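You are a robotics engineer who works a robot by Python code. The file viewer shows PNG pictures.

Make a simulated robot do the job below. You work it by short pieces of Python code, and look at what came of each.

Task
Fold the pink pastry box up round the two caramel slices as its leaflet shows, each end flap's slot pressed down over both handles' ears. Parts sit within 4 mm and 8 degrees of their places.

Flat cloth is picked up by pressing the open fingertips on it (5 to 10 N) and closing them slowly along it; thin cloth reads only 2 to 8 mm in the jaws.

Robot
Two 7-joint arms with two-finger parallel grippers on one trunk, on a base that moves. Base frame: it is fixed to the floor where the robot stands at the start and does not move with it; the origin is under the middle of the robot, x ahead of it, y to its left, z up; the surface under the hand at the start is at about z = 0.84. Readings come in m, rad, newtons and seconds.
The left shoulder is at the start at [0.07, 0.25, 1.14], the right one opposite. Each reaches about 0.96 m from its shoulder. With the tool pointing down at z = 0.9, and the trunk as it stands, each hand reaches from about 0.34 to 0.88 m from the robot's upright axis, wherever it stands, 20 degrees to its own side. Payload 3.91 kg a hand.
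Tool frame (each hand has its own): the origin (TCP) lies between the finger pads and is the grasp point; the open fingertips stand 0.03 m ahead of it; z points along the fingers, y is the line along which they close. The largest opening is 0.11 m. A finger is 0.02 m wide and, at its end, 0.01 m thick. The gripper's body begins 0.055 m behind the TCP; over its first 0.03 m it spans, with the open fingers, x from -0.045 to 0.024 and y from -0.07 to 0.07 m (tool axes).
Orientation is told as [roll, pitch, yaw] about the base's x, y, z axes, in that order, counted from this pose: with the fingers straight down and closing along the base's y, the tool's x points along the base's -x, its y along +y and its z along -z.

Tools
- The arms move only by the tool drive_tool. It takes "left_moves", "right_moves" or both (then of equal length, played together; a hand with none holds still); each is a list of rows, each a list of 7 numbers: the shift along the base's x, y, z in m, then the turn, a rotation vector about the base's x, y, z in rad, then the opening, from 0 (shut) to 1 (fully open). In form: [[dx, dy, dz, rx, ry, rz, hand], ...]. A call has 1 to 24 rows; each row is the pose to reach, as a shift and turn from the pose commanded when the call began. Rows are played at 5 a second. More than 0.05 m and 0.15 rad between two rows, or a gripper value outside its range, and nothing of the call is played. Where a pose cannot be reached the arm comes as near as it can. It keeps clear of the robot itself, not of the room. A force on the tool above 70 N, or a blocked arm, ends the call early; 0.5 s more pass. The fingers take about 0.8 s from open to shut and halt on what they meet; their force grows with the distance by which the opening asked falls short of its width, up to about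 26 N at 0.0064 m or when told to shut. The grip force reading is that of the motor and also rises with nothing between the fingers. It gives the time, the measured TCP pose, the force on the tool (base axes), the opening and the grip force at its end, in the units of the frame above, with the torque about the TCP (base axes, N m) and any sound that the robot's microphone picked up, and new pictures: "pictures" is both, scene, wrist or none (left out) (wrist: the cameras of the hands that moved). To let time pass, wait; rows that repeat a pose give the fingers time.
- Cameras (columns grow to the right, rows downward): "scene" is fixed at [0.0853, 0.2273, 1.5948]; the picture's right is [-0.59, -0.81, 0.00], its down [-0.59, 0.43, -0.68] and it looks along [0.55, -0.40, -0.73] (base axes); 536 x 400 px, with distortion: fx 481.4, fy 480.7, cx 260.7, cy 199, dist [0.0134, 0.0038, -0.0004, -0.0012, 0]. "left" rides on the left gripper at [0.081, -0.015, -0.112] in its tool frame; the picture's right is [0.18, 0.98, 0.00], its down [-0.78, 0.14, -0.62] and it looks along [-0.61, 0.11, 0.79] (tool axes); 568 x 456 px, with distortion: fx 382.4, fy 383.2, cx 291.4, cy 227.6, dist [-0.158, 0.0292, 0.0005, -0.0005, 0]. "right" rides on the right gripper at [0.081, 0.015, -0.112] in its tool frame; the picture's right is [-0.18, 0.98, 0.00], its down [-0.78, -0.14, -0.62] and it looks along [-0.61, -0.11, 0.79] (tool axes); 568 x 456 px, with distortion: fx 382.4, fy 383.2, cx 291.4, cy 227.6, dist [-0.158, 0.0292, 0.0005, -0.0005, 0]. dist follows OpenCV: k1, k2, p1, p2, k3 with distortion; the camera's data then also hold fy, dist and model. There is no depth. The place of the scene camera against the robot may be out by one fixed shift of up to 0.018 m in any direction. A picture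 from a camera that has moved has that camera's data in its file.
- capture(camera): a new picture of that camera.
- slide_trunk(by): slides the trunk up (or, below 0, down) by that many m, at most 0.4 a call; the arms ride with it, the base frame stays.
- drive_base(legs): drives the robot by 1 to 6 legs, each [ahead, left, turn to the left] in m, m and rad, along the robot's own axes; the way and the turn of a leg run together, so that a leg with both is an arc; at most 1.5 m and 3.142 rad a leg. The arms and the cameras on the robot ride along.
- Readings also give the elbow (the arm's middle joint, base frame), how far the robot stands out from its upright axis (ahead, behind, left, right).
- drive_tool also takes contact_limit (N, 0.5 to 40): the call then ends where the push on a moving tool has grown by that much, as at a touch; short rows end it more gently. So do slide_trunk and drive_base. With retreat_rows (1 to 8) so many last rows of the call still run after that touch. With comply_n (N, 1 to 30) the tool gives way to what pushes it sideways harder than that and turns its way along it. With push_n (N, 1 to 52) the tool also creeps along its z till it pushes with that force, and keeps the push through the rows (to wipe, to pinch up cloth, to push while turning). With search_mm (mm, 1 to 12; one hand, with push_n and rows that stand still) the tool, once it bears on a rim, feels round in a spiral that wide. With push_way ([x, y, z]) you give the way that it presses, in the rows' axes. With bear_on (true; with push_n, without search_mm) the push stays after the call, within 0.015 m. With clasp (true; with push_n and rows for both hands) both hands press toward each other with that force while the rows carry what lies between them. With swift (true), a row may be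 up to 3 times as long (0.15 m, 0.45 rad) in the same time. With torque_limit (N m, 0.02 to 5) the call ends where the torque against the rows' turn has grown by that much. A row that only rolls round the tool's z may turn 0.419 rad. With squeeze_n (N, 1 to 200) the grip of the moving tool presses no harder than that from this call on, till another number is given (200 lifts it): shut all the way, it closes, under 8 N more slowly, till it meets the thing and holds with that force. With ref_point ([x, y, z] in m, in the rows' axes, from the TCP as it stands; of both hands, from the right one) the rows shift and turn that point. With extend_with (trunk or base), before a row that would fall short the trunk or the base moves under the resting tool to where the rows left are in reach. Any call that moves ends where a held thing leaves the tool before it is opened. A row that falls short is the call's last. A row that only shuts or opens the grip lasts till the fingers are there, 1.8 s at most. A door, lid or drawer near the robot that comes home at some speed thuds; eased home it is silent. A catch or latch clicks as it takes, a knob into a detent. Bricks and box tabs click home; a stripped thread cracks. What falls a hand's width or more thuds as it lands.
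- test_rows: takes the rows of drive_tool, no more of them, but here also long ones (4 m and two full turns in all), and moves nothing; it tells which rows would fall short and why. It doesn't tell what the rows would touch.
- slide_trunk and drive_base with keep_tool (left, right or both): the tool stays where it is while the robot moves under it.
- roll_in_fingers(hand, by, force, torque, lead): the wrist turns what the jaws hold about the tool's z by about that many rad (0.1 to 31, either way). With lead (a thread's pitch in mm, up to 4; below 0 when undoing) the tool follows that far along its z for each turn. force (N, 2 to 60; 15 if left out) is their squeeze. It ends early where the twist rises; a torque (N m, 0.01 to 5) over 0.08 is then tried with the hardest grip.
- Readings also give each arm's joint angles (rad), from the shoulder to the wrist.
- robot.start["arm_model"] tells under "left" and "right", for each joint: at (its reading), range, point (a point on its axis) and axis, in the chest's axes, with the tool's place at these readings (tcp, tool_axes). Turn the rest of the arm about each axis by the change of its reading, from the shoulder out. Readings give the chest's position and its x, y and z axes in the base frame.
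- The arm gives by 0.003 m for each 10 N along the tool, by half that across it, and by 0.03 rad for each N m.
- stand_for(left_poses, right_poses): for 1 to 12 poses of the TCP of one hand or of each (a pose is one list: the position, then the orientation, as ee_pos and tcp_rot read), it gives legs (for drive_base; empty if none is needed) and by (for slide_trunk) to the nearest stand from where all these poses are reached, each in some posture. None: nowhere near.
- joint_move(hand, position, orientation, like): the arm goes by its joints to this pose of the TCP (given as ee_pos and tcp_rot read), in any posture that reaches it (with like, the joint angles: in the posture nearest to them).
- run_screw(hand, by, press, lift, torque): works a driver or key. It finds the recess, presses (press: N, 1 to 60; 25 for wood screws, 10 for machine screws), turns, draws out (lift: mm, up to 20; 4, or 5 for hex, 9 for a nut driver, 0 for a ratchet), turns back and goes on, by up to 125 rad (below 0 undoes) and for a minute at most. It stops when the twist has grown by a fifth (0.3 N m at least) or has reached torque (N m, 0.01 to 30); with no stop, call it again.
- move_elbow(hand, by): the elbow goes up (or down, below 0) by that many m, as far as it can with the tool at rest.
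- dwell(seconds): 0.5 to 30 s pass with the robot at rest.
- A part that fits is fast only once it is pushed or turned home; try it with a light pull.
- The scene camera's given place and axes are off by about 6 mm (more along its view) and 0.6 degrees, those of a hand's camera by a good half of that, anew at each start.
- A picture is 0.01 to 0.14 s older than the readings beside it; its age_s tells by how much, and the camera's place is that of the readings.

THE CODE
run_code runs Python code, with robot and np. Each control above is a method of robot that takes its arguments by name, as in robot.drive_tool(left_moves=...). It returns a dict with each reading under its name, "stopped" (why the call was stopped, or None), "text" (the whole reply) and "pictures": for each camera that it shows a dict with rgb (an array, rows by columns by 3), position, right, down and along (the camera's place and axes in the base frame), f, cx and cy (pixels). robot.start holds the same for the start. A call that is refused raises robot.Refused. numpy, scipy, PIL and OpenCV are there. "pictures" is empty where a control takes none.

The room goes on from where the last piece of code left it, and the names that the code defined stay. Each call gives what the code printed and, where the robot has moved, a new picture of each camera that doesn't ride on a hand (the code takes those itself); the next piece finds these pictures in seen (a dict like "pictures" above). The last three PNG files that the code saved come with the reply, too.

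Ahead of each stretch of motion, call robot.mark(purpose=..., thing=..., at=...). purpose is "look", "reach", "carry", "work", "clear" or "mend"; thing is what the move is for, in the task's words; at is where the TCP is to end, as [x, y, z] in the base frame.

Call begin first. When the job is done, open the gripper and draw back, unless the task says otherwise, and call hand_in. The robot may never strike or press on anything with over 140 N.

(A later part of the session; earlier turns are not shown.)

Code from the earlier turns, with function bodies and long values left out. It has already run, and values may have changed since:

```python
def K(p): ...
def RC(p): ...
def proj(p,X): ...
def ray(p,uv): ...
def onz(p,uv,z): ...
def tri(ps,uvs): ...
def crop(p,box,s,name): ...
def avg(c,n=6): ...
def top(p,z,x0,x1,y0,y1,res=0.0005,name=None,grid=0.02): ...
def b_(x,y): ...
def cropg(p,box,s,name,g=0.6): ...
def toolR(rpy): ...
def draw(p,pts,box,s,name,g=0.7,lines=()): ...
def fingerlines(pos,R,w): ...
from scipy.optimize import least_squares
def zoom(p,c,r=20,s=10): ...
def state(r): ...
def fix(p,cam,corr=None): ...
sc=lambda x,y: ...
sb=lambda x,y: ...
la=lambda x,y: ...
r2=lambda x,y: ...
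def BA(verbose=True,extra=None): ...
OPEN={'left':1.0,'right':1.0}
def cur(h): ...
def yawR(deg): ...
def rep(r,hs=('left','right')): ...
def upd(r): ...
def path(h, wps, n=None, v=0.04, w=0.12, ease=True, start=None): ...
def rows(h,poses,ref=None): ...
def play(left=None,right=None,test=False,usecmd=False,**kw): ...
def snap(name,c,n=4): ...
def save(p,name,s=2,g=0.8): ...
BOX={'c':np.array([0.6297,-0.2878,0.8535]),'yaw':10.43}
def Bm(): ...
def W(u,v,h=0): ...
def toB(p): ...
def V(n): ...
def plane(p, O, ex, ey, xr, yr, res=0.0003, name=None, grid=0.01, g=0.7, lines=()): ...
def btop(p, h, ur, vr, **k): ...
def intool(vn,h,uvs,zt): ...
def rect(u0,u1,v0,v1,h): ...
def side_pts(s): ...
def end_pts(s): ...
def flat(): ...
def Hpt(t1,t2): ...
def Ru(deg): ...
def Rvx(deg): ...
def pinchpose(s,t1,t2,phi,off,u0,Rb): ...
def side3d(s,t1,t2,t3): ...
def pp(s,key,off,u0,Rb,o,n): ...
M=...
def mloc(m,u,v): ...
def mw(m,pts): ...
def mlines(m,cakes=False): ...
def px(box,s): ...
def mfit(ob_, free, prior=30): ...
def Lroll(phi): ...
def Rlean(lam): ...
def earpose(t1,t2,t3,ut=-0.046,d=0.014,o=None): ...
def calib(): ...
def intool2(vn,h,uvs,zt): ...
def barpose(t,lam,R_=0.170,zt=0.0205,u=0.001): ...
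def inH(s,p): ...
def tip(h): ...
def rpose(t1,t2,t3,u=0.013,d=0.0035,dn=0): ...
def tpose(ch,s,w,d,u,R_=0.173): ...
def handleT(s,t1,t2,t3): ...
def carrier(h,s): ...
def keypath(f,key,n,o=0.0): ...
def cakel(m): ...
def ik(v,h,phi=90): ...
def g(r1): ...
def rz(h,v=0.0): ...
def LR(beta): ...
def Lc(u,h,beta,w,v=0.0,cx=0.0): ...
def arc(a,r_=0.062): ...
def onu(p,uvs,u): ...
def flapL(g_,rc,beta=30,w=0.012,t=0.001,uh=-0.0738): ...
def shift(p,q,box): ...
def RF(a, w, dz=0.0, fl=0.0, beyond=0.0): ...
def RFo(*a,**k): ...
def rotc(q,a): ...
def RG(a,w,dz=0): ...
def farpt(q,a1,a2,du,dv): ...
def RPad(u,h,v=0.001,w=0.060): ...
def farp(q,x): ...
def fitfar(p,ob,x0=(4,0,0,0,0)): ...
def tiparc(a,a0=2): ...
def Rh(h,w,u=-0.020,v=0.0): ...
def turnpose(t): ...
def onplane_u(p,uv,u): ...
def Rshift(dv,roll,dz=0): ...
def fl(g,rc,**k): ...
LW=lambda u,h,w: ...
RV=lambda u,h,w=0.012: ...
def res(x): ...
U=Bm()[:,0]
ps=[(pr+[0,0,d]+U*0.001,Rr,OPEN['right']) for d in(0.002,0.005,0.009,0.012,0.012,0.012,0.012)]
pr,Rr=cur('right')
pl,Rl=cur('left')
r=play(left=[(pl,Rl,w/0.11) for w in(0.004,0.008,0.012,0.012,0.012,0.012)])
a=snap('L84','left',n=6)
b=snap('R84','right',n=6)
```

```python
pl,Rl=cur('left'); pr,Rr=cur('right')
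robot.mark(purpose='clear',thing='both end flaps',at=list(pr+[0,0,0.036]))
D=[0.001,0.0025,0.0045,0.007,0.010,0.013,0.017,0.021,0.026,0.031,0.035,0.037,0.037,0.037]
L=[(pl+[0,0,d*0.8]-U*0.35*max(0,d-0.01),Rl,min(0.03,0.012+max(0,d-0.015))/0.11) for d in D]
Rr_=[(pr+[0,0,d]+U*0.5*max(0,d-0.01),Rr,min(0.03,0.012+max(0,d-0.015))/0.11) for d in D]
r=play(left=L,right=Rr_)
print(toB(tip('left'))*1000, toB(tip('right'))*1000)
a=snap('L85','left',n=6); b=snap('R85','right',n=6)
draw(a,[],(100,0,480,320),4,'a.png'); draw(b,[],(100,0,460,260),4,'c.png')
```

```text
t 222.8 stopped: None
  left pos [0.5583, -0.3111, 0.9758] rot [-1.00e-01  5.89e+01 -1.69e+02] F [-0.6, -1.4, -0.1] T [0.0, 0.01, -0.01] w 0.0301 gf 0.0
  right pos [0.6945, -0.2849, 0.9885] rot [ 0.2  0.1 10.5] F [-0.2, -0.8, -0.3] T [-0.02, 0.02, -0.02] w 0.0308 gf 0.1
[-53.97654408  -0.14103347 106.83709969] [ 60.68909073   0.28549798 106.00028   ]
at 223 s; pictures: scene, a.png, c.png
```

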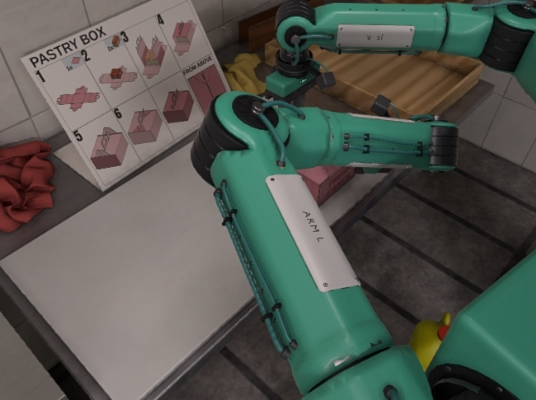

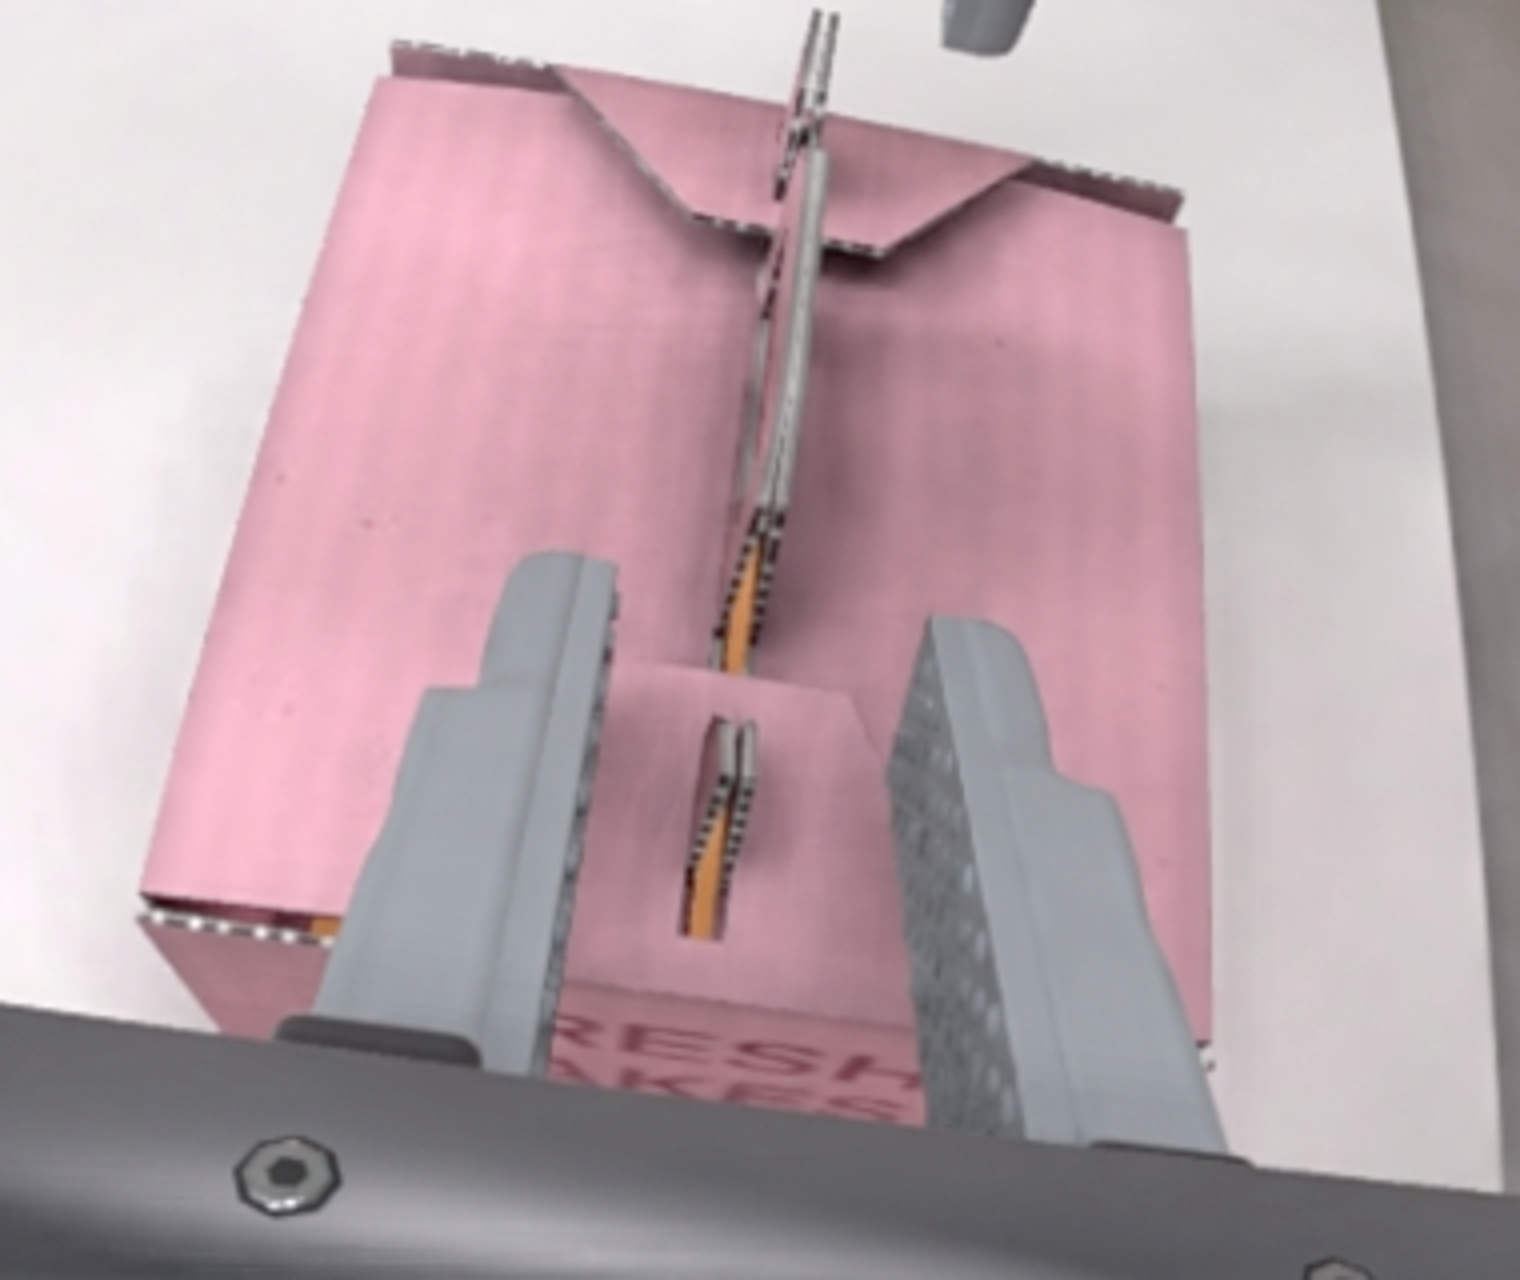

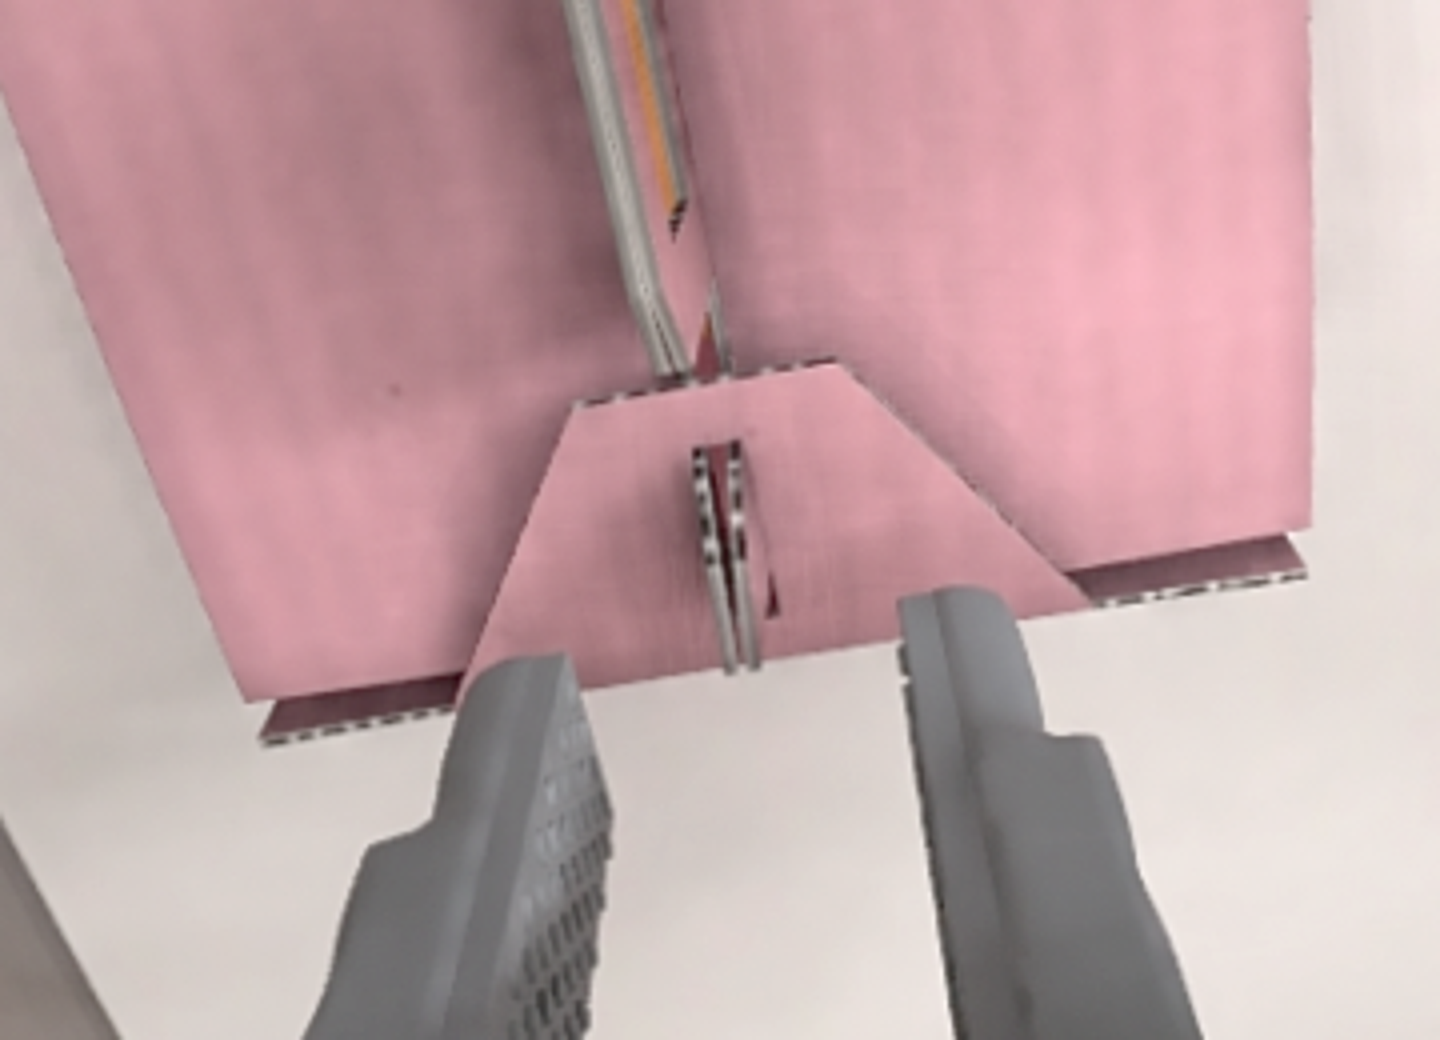

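```python
fa4=px((100,0),4); fb4=px((100,0),4)
def mstate(x):
    m=dict(M); m.update(x=x[0],y=x[1],z=x[2],yaw=x[3],pitch=0,f1=x[4],f2=x[5],n1=x[6],n2=x[7])
    gam,wl=x[8],x[9]   # gable angle, side wall angle
    for k in 'lr': m[k+'1']=wl; m[k+'2']=180-gam-wl; m[k+'3']=90-gam-3.3
    return m
ob85=[(a,(144,66),fa4(391,43)),(a,(144,-66),fa4(1185,192)),(a,(70.5,134),fa4(375,78)),(a,(70.5,-134),fa4(1187,231)),(a,(183.5,14.5),fa4(690,213)),(a,(183.5,-14.5),fa4(882,250)),
 (a,(-70.5,134),fa4(139,893)),(a,(-144,66),fa4(136,918)),(a,(-183.5,-14.5),fa4(846,692)),(a,(-151,0),fa4(701,939)),(a,(61,229.5),fa4(817,10)),(a,(61,-229.5),fa4(836,14)),(a,(19,241),fa4(817,150)),
 (b,(144,-66),fb4(260,742)),(b,(144,66),fb4(1308,574)),(b,(70.5,-134),fb4(246,703)),(b,(70.5,134),fb4(1311,526)),(b,(183.5,-14.5),fb4(574,405)),(b,(183.5,14.5),fb4(838,361)),(b,(61,229.5),fb4(756,670)),(b,(61,-229.5),fb4(731,672)),(b,(19,241),fb4(640,300))]
def fitall(ob,x0=None):
    def res(x):
        m=mstate(x); out=[]
        for p,q,uv in ob:
            d=np.array(x[10:13])/1000 if p is ob[-1][0] else 0
            out.append(proj(p,mw(m,[np.array(q)/1000])+d)[0]-uv)
        return np.concatenate(out+[np.array(x[10:13])*0.7,[(x[2]-0.8545)*700]])
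    s=least_squares(res,x0 if x0 is not None else [M['x'],M['y'],0.8545,M['yaw'],88,75,88,75,5,89,0,0,0],x_scale=[.001]*3+[1]*10)
    print(dict(zip(['x','y','z','yaw','f1','f2','n1','n2','gable','side','dx','dy','dz'],np.round(s.x,4))),np.round(np.abs(s.fun).max(),1)); return s.x
X85=fitall(ob85)
r=upd(robot.dwell(seconds=6)); rep(r)
a2=snap('L86','left',n=6); b2=snap('R86','right',n=6)
for p,q,uv in ob85: print(q,shift(p,a2 if p is a else b2,tuple(uv)),end='; ')
draw(a2,[],(100,0,480,320),4,'a.png',lines=mlines(mstate(X85)))
```

```text
{'x': np.float64(0.6337), 'y': np.float64(-0.296), 'z': np.float64(0.8554), 'yaw': np.float64(10.8796), 'f1': np.float64(87.5644), 'f2': np.float64(77.4972), 'n1': np.float64(87.4237), 'n2': np.float64(79.048), 'gable': np.float64(3.4702), 'side': np.float64(88.3448), 'dx': np.float64(0.0677), 'dy': np.float64(-0.4523), 'dz': np.float64(-0.727)} 2.1
t 228.8 stopped: None
  left pos [0.5582, -0.3111, 0.9757] rot [-1.00e-01  5.89e+01 -1.69e+02] F [-0.2, 0.3, -0.1] T [0.01, 0.01, 0.02] w 0.0301 gf 0.0
  right pos [0.6944, -0.2849, 0.9885] rot [ 0.1  0.1 10.5] F [0.2, 0.6, 0.3] T [-0.02, -0.05, 0.01] w 0.0308 gf 0.0
(144, 66) [-0.14 -0.48]; (144, -66) [ 0.27 -0.22]; (70.5, 134) [-0.12 -0.4 ]; (70.5, -134) [ 0.25 -0.17]; (183.5, 14.5) [-0.16 -0.4 ]; (183.5, -14.5) [ 0.13 -0.38]; (-70.5, 134) [-0.12 -0.29]; (-144, 66) [-0.12 -0.3 ]; (-183.5, -14.5) [0.2  0.43]; (-151, 0) [ 0.01 -0.01]; (61, 229.5) [ 0.07 -0.47]; (61, -229.5) [ 0.07 -0.48]; (19, 241) [ 0.04 -0.24]; (144, -66) [0.08 0.05]; (144, 66) [0.07 0.18]; (70.5, -134) [0.05 0.07]; (70.5, 134) [0.03 0.12]; (183.5, -14.5) [0.06 0.28]; (183.5, 14.5) [-0.01  0.21]; (61, 229.5) [0.06 0.12]; (61, -229.5) [0.09 0.14]; (19, 241) [-0.01  0.12];
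at 229 s; pictures: scene, a.png
```

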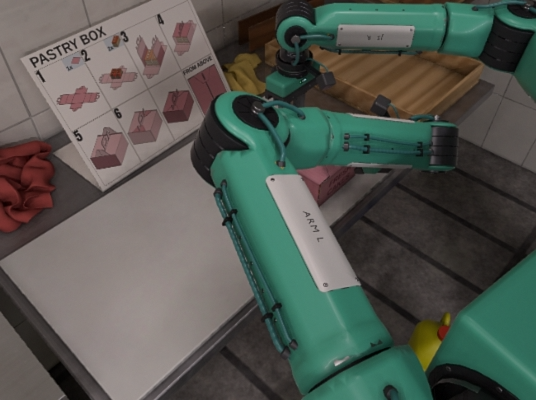

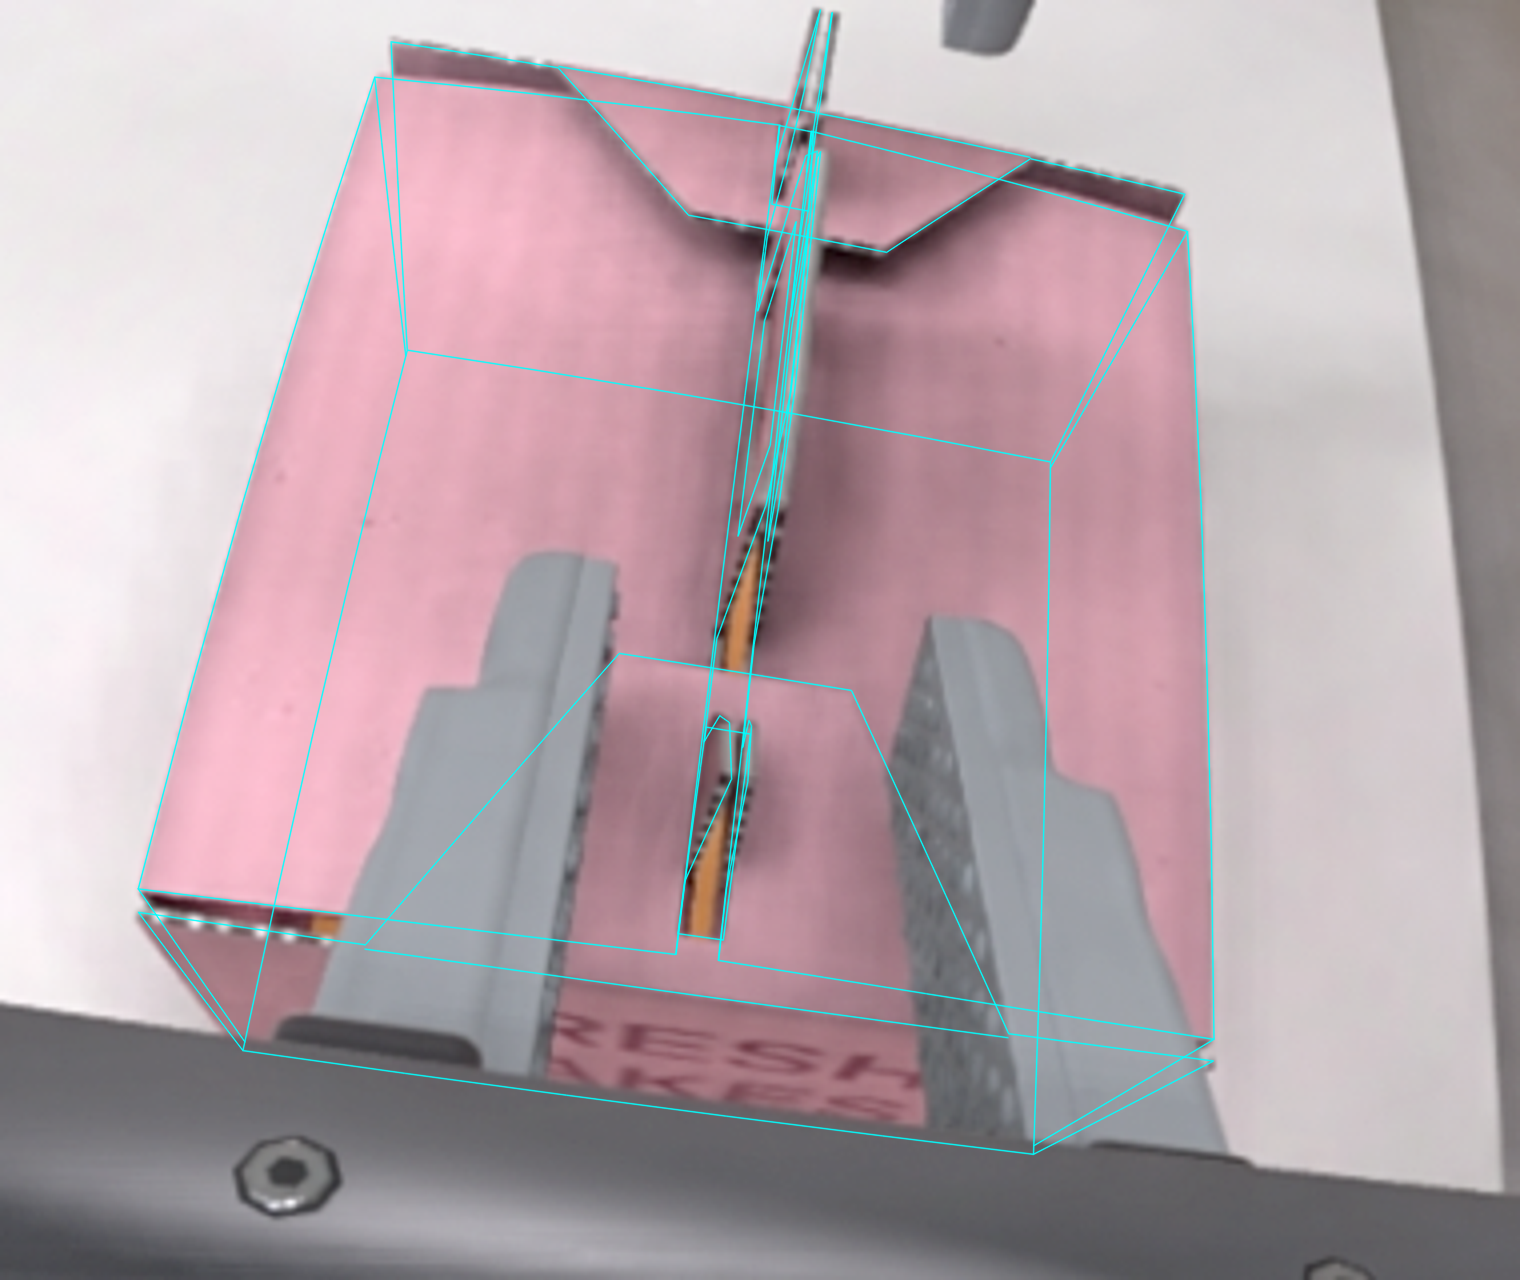

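```python
p=V('L18'); draw(p,[],(190,10,400,220),5,'a.png'); draw(V('S18'),[],(270,125,360,205),10,'b.png'); draw(V('R27'),[],(220,0,420,200),5,'c.png')
```

```text
at 229 s; pictures: a.png, b.png, c.png
```

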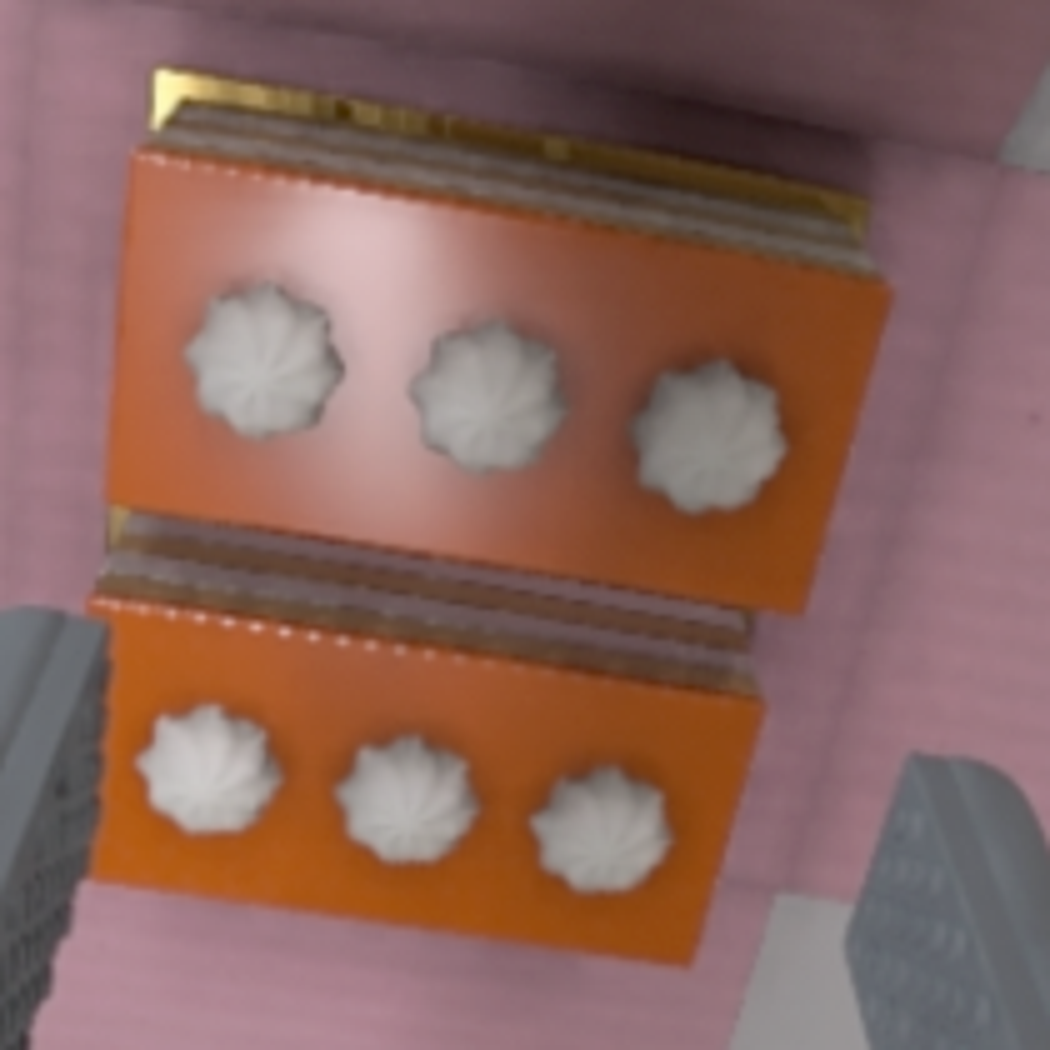

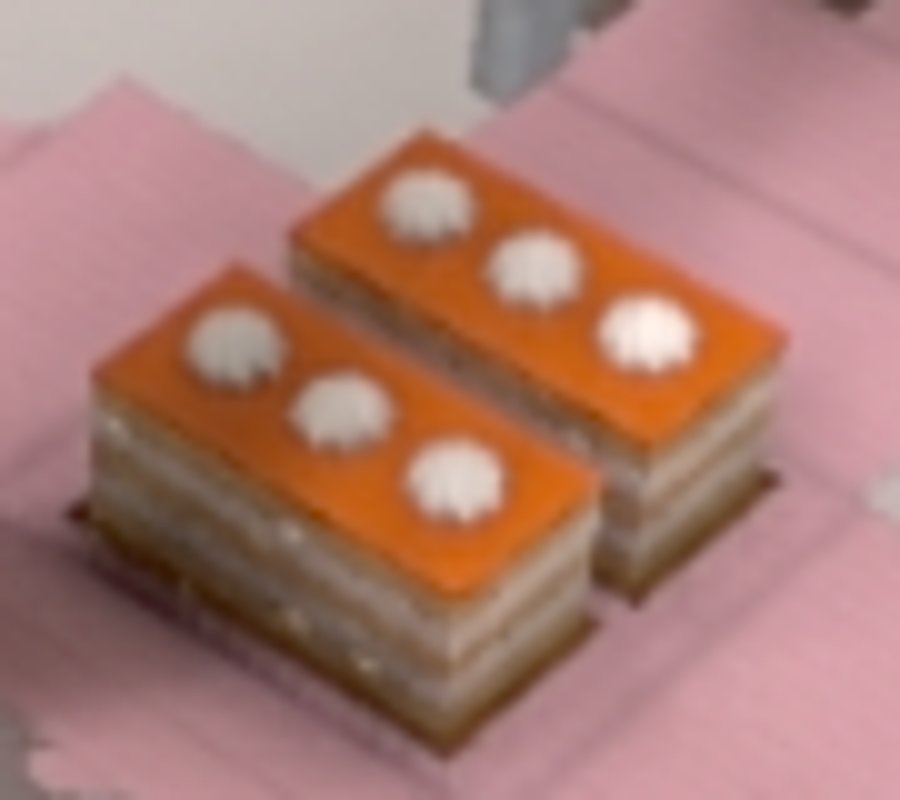

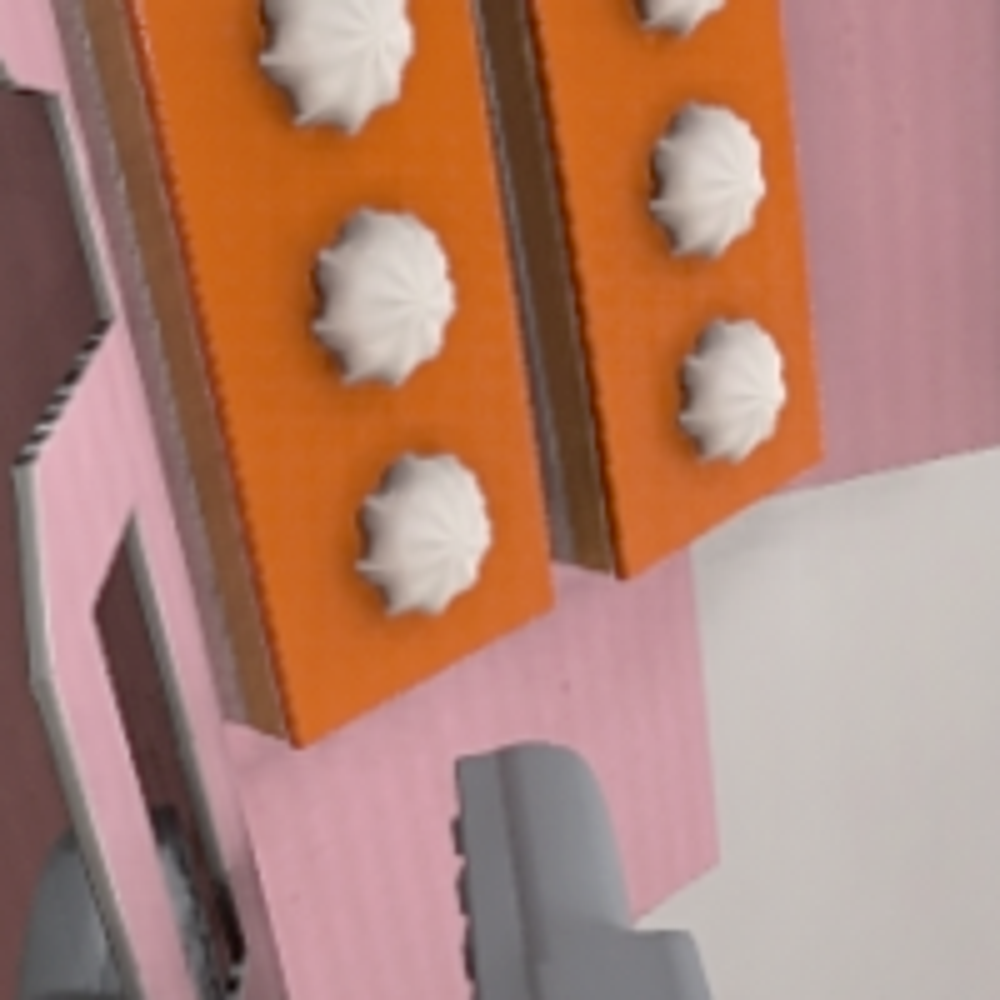

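```python
M.update(x=X85[0],y=X85[1],yaw=X85[3]); BOX['c']=np.array([M['x'],M['y'],M['z']]); BOX['yaw']=M['yaw']; U=Bm()[:,0]; Vv=Bm()[:,1]; Rv=yawR(BOX['yaw']); VR=0.0
LL=lambda u,h,w=0.012:Lc(u/1000,h/1000,30,w)
robot.mark(purpose='work',thing='both end flaps, pressed over the ears',at=list(RV(0.041,0.063)[0]))
L=[LL(-52,104,0.022),LL(-48,98,0.014),LL(-45,92),LL(-43.5,88)]
Rr_=[RV(0.057,0.103,0.022),RV(0.050,0.096,0.014),RV(0.044,0.089),RV(0.042,0.085)]
r=play(left=L,right=Rr_,squeeze_n=200)
L=[LL(-43,h) for h in(85,82,79,76.5,74,72,70.5,70,70,70,70,70)]
Rr_=[RV(0.0415,h/1000) for h in(80,75.5,72,69.5,67,65,63.5,63,63,63,63,63)]
r=play(left=L,right=Rr_,contact_limit=14); print(r.get('left_mean force'),r.get('right_mean force'))
print(toB(tip('left'))*1000, toB(tip('right'))*1000)
a=snap('L87','left',n=6); b=snap('R87','right',n=6)
draw(a,[],(100,0,480,320),4,'a.png'); draw(b,[],(100,0,460,300),4,'c.png')
```

```text
t 230.2 stopped: None
  left pos [0.5675, -0.3091, 0.9569] rot [   0.3   59.7 -168.7] F [-0.2, -0.3, 1.4] T [0.01, 0.0, 0.01] w 0.0122 gf 0.0
  right pos [0.6734, -0.2868, 0.9679] rot [ 0.1 -0.1 11.1] F [0.1, -0.1, 0.2] T [0.04, 0.01, -0.04] w 0.0116 gf 0.1
t 232.8 stopped: None
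  left pos [0.5689, -0.3077, 0.9395] rot [  -0.5   60.3 -169.9] F [0.8, 0.7, 2.1] T [0.01, -0.09, -0.01] w 0.0122 gf 0.0
  right pos [0.6763, -0.2898, 0.947] rot [ 0.2 -0.1 10.7] F [-1.1, -0.1, 3.1] T [-0.01, -0.01, 0.01] w 0.0117 gf 0.3
[0.87, 0.33, 2.58] [-1.61, -0.56, 4.57]
[-41.50427276   0.62315816  71.11717646] [43.05650331 -1.86243971 64.500238  ]
at 233 s; pictures: scene, a.png, c.png
```

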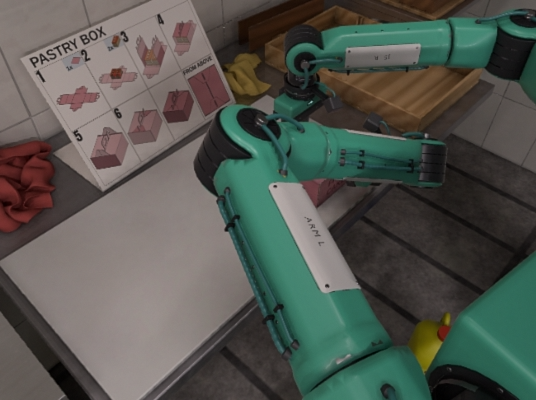

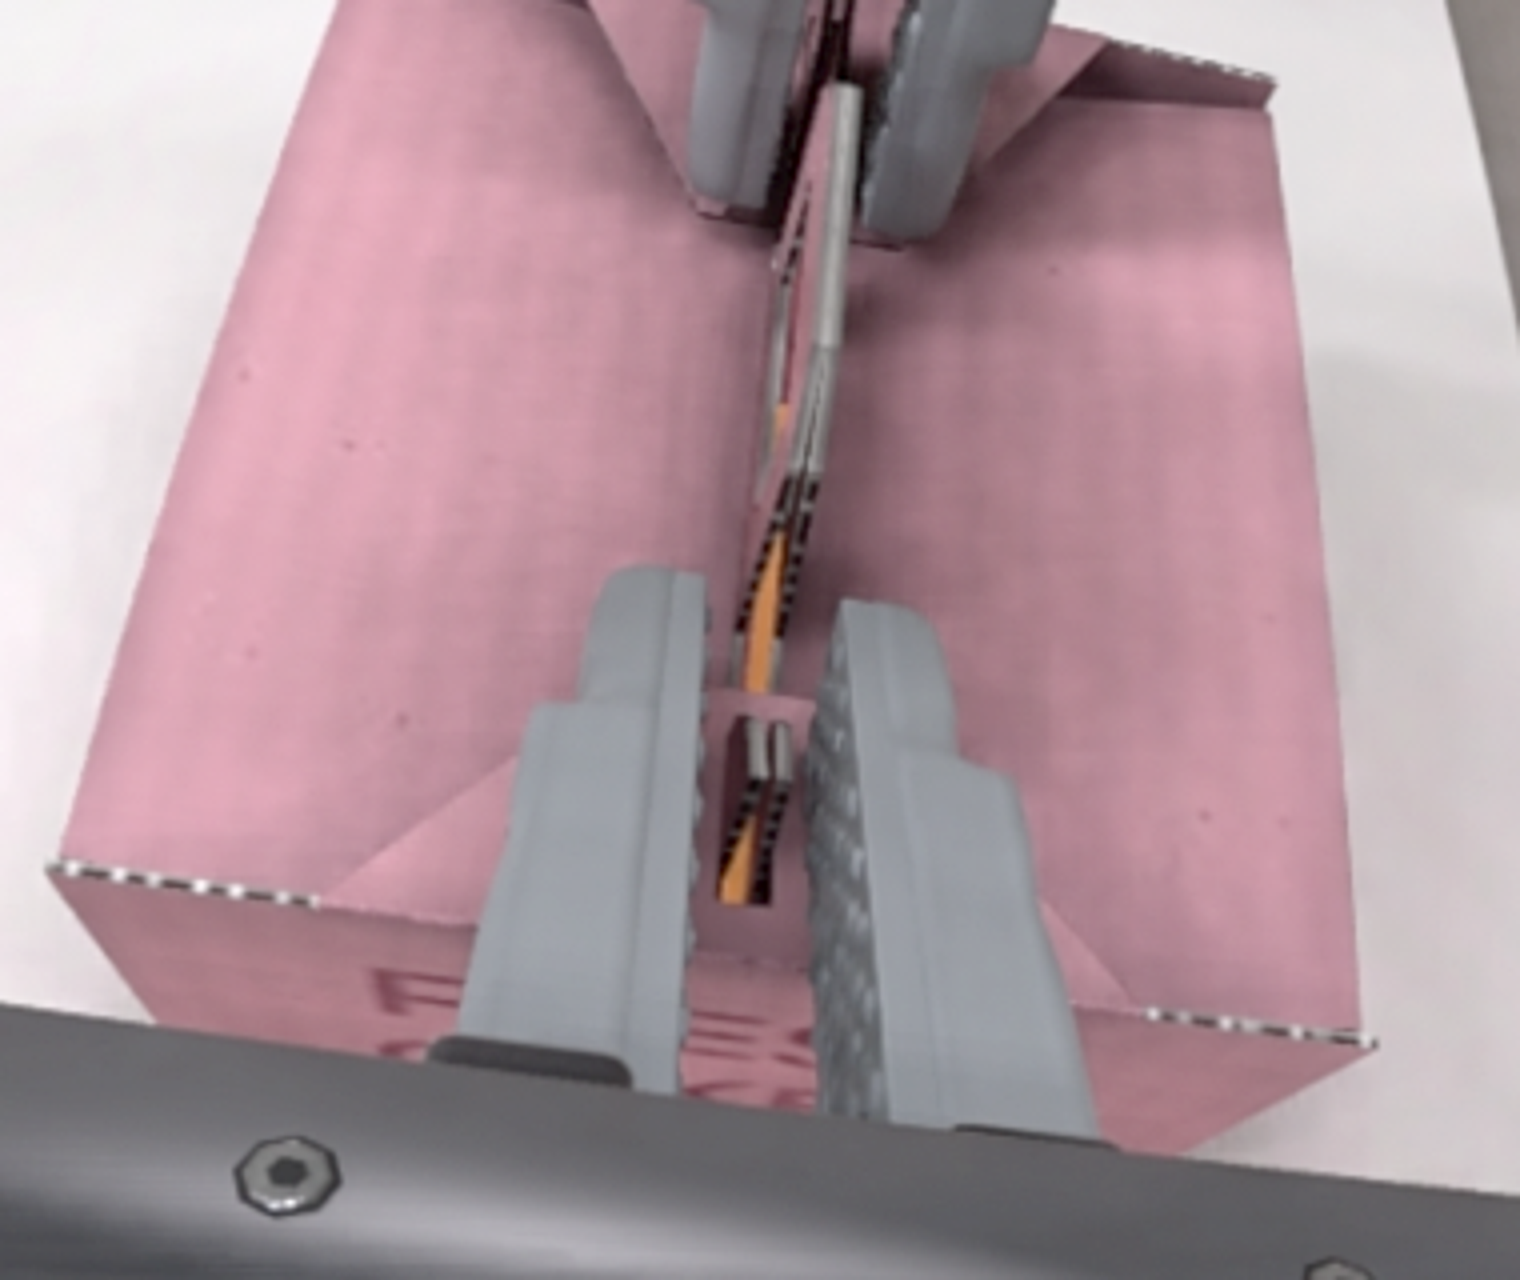

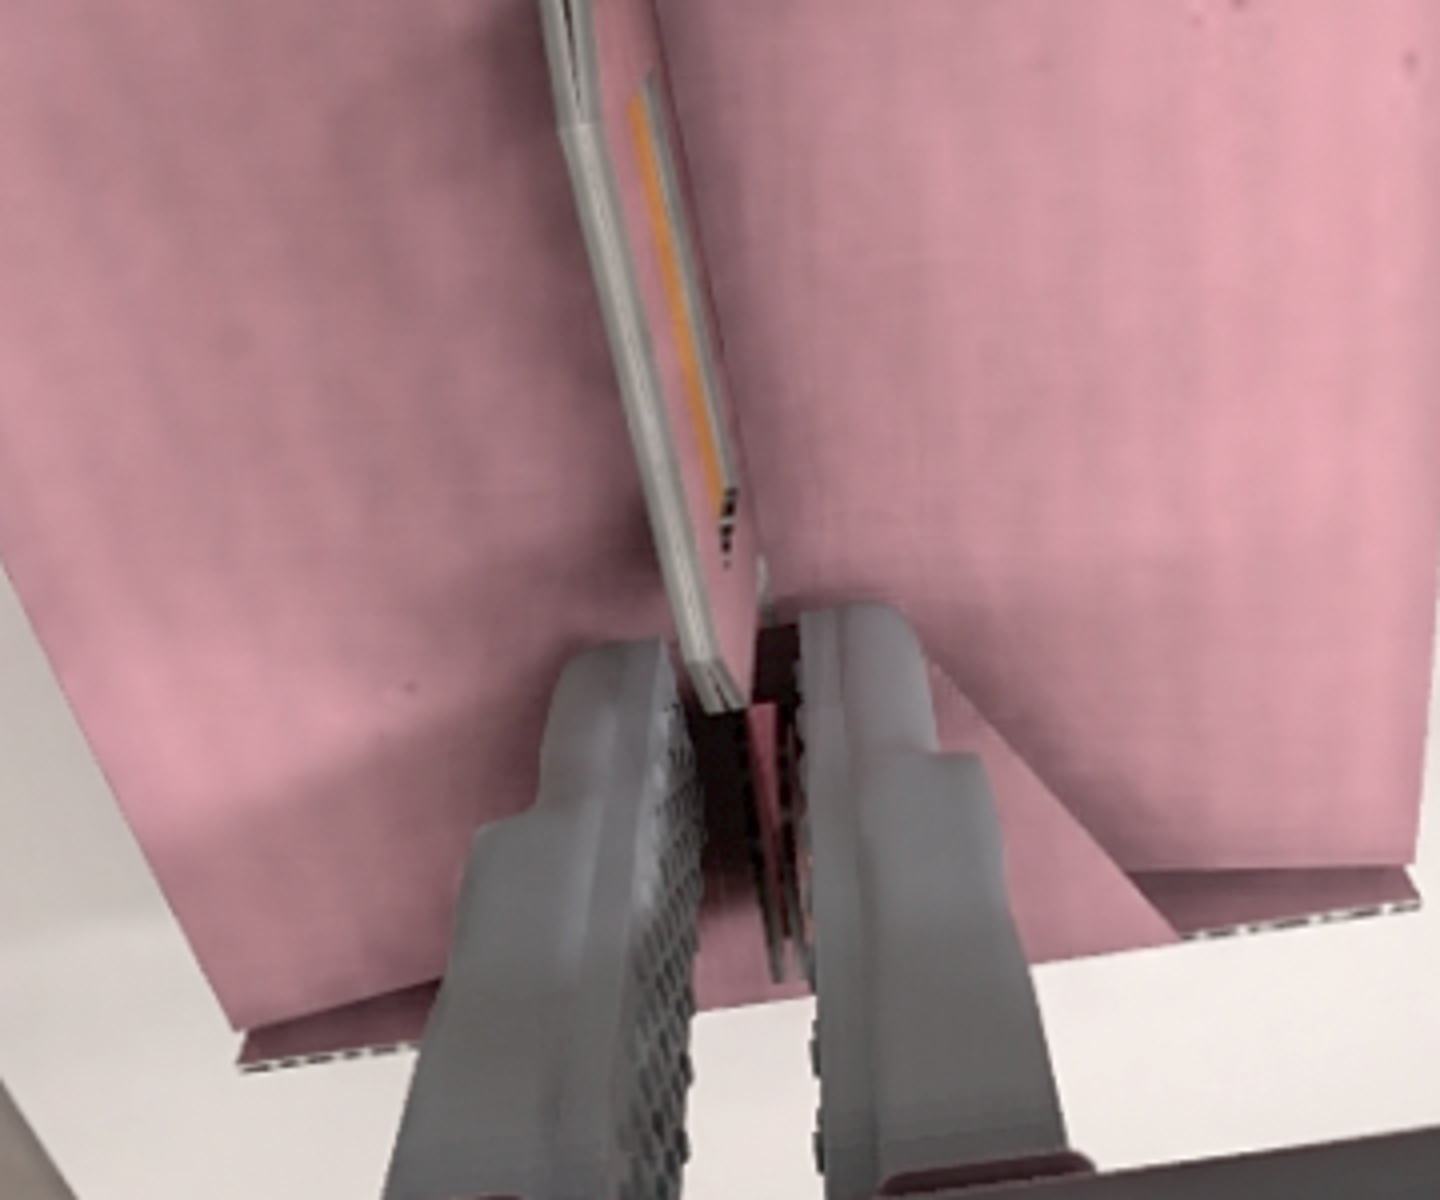

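```python
pl,Rl=cur('left'); pr,Rr=cur('right')
D=[-0.0012,-0.0022,-0.0025,-0.0025,-0.0025,-0.0025,-0.0025]
r=play(left=[(pl+[0,0,d],Rl,OPEN['left']) for d in D],right=[(pr+[0,0,d]+Vv*0.0008,Rr,OPEN['right']) for d in D],contact_limit=8); print(r.get('left_mean force'),r.get('right_mean force'))
print(toB(tip('left'))*1000, toB(tip('right'))*1000)
a=snap('L88','left',n=4); draw(a,[],(100,0,480,320),3,'b.png')
pl,Rl=cur('left'); pr,Rr=cur('right')
robot.mark(purpose='clear',thing='both end flaps',at=list(pr+[0,0,0.044]))
D=[0.001,0.003,0.005,0.007,0.009,0.011,0.013,0.015,0.017,0.019,0.022,0.026,0.031,0.037,0.042,0.044]
L=[(pl+[0,0,d*0.88]-U*0.5*max(0,d-0.022),Rl,min(0.03,0.012+max(0,d-0.024))/0.11) for d in D]
Rr_=[(pr+[0,0,d]+U*0.8*max(0,d-0.022),Rr,min(0.03,0.012+max(0,d-0.024))/0.11) for d in D]
r=play(left=L,right=Rr_)
a=snap('L89','left',n=8); b=snap('R89','right',n=8)
draw(a,[],(100,0,480,320),4,'a.png'); draw(b,[],(100,0,460,260),4,'c.png')
```

```text
t 234.4 stopped: None
  left pos [0.5673, -0.308, 0.9356] rot [  -0.5   60.3 -169.9] F [0.0, 0.4, 3.3] T [0.01, -0.07, 0.01] w 0.0122 gf 0.0
  right pos [0.6759, -0.2893, 0.9443] rot [ 0.1 -0.1 10.6] F [-1.1, -2.3, 5.2] T [-0.1, -0.03, -0.02] w 0.0116 gf 0.3
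[1.04, 0.26, 2.86] [-1.5, -2.94, 5.54]
[-43.13213806   0.63054329  67.21717646] [42.78590378 -1.3520928  61.800112  ]
t 238.1 stopped: None
  left pos [0.5574, -0.3094, 0.9747] rot [  -0.4   60.  -169.8] F [-0.1, -0.3, -0.1] T [-0.01, -0.04, 0.02] w 0.0299 gf 0.1
  right pos [0.6919, -0.2837, 0.9859] rot [ 0.2 -0.1 10.7] F [0.1, 0.7, -0.1] T [0.02, -0.02, 0.0] w 0.0298 gf 0.1
at 238 s; pictures: scene, b.png, a.png, c.png
```

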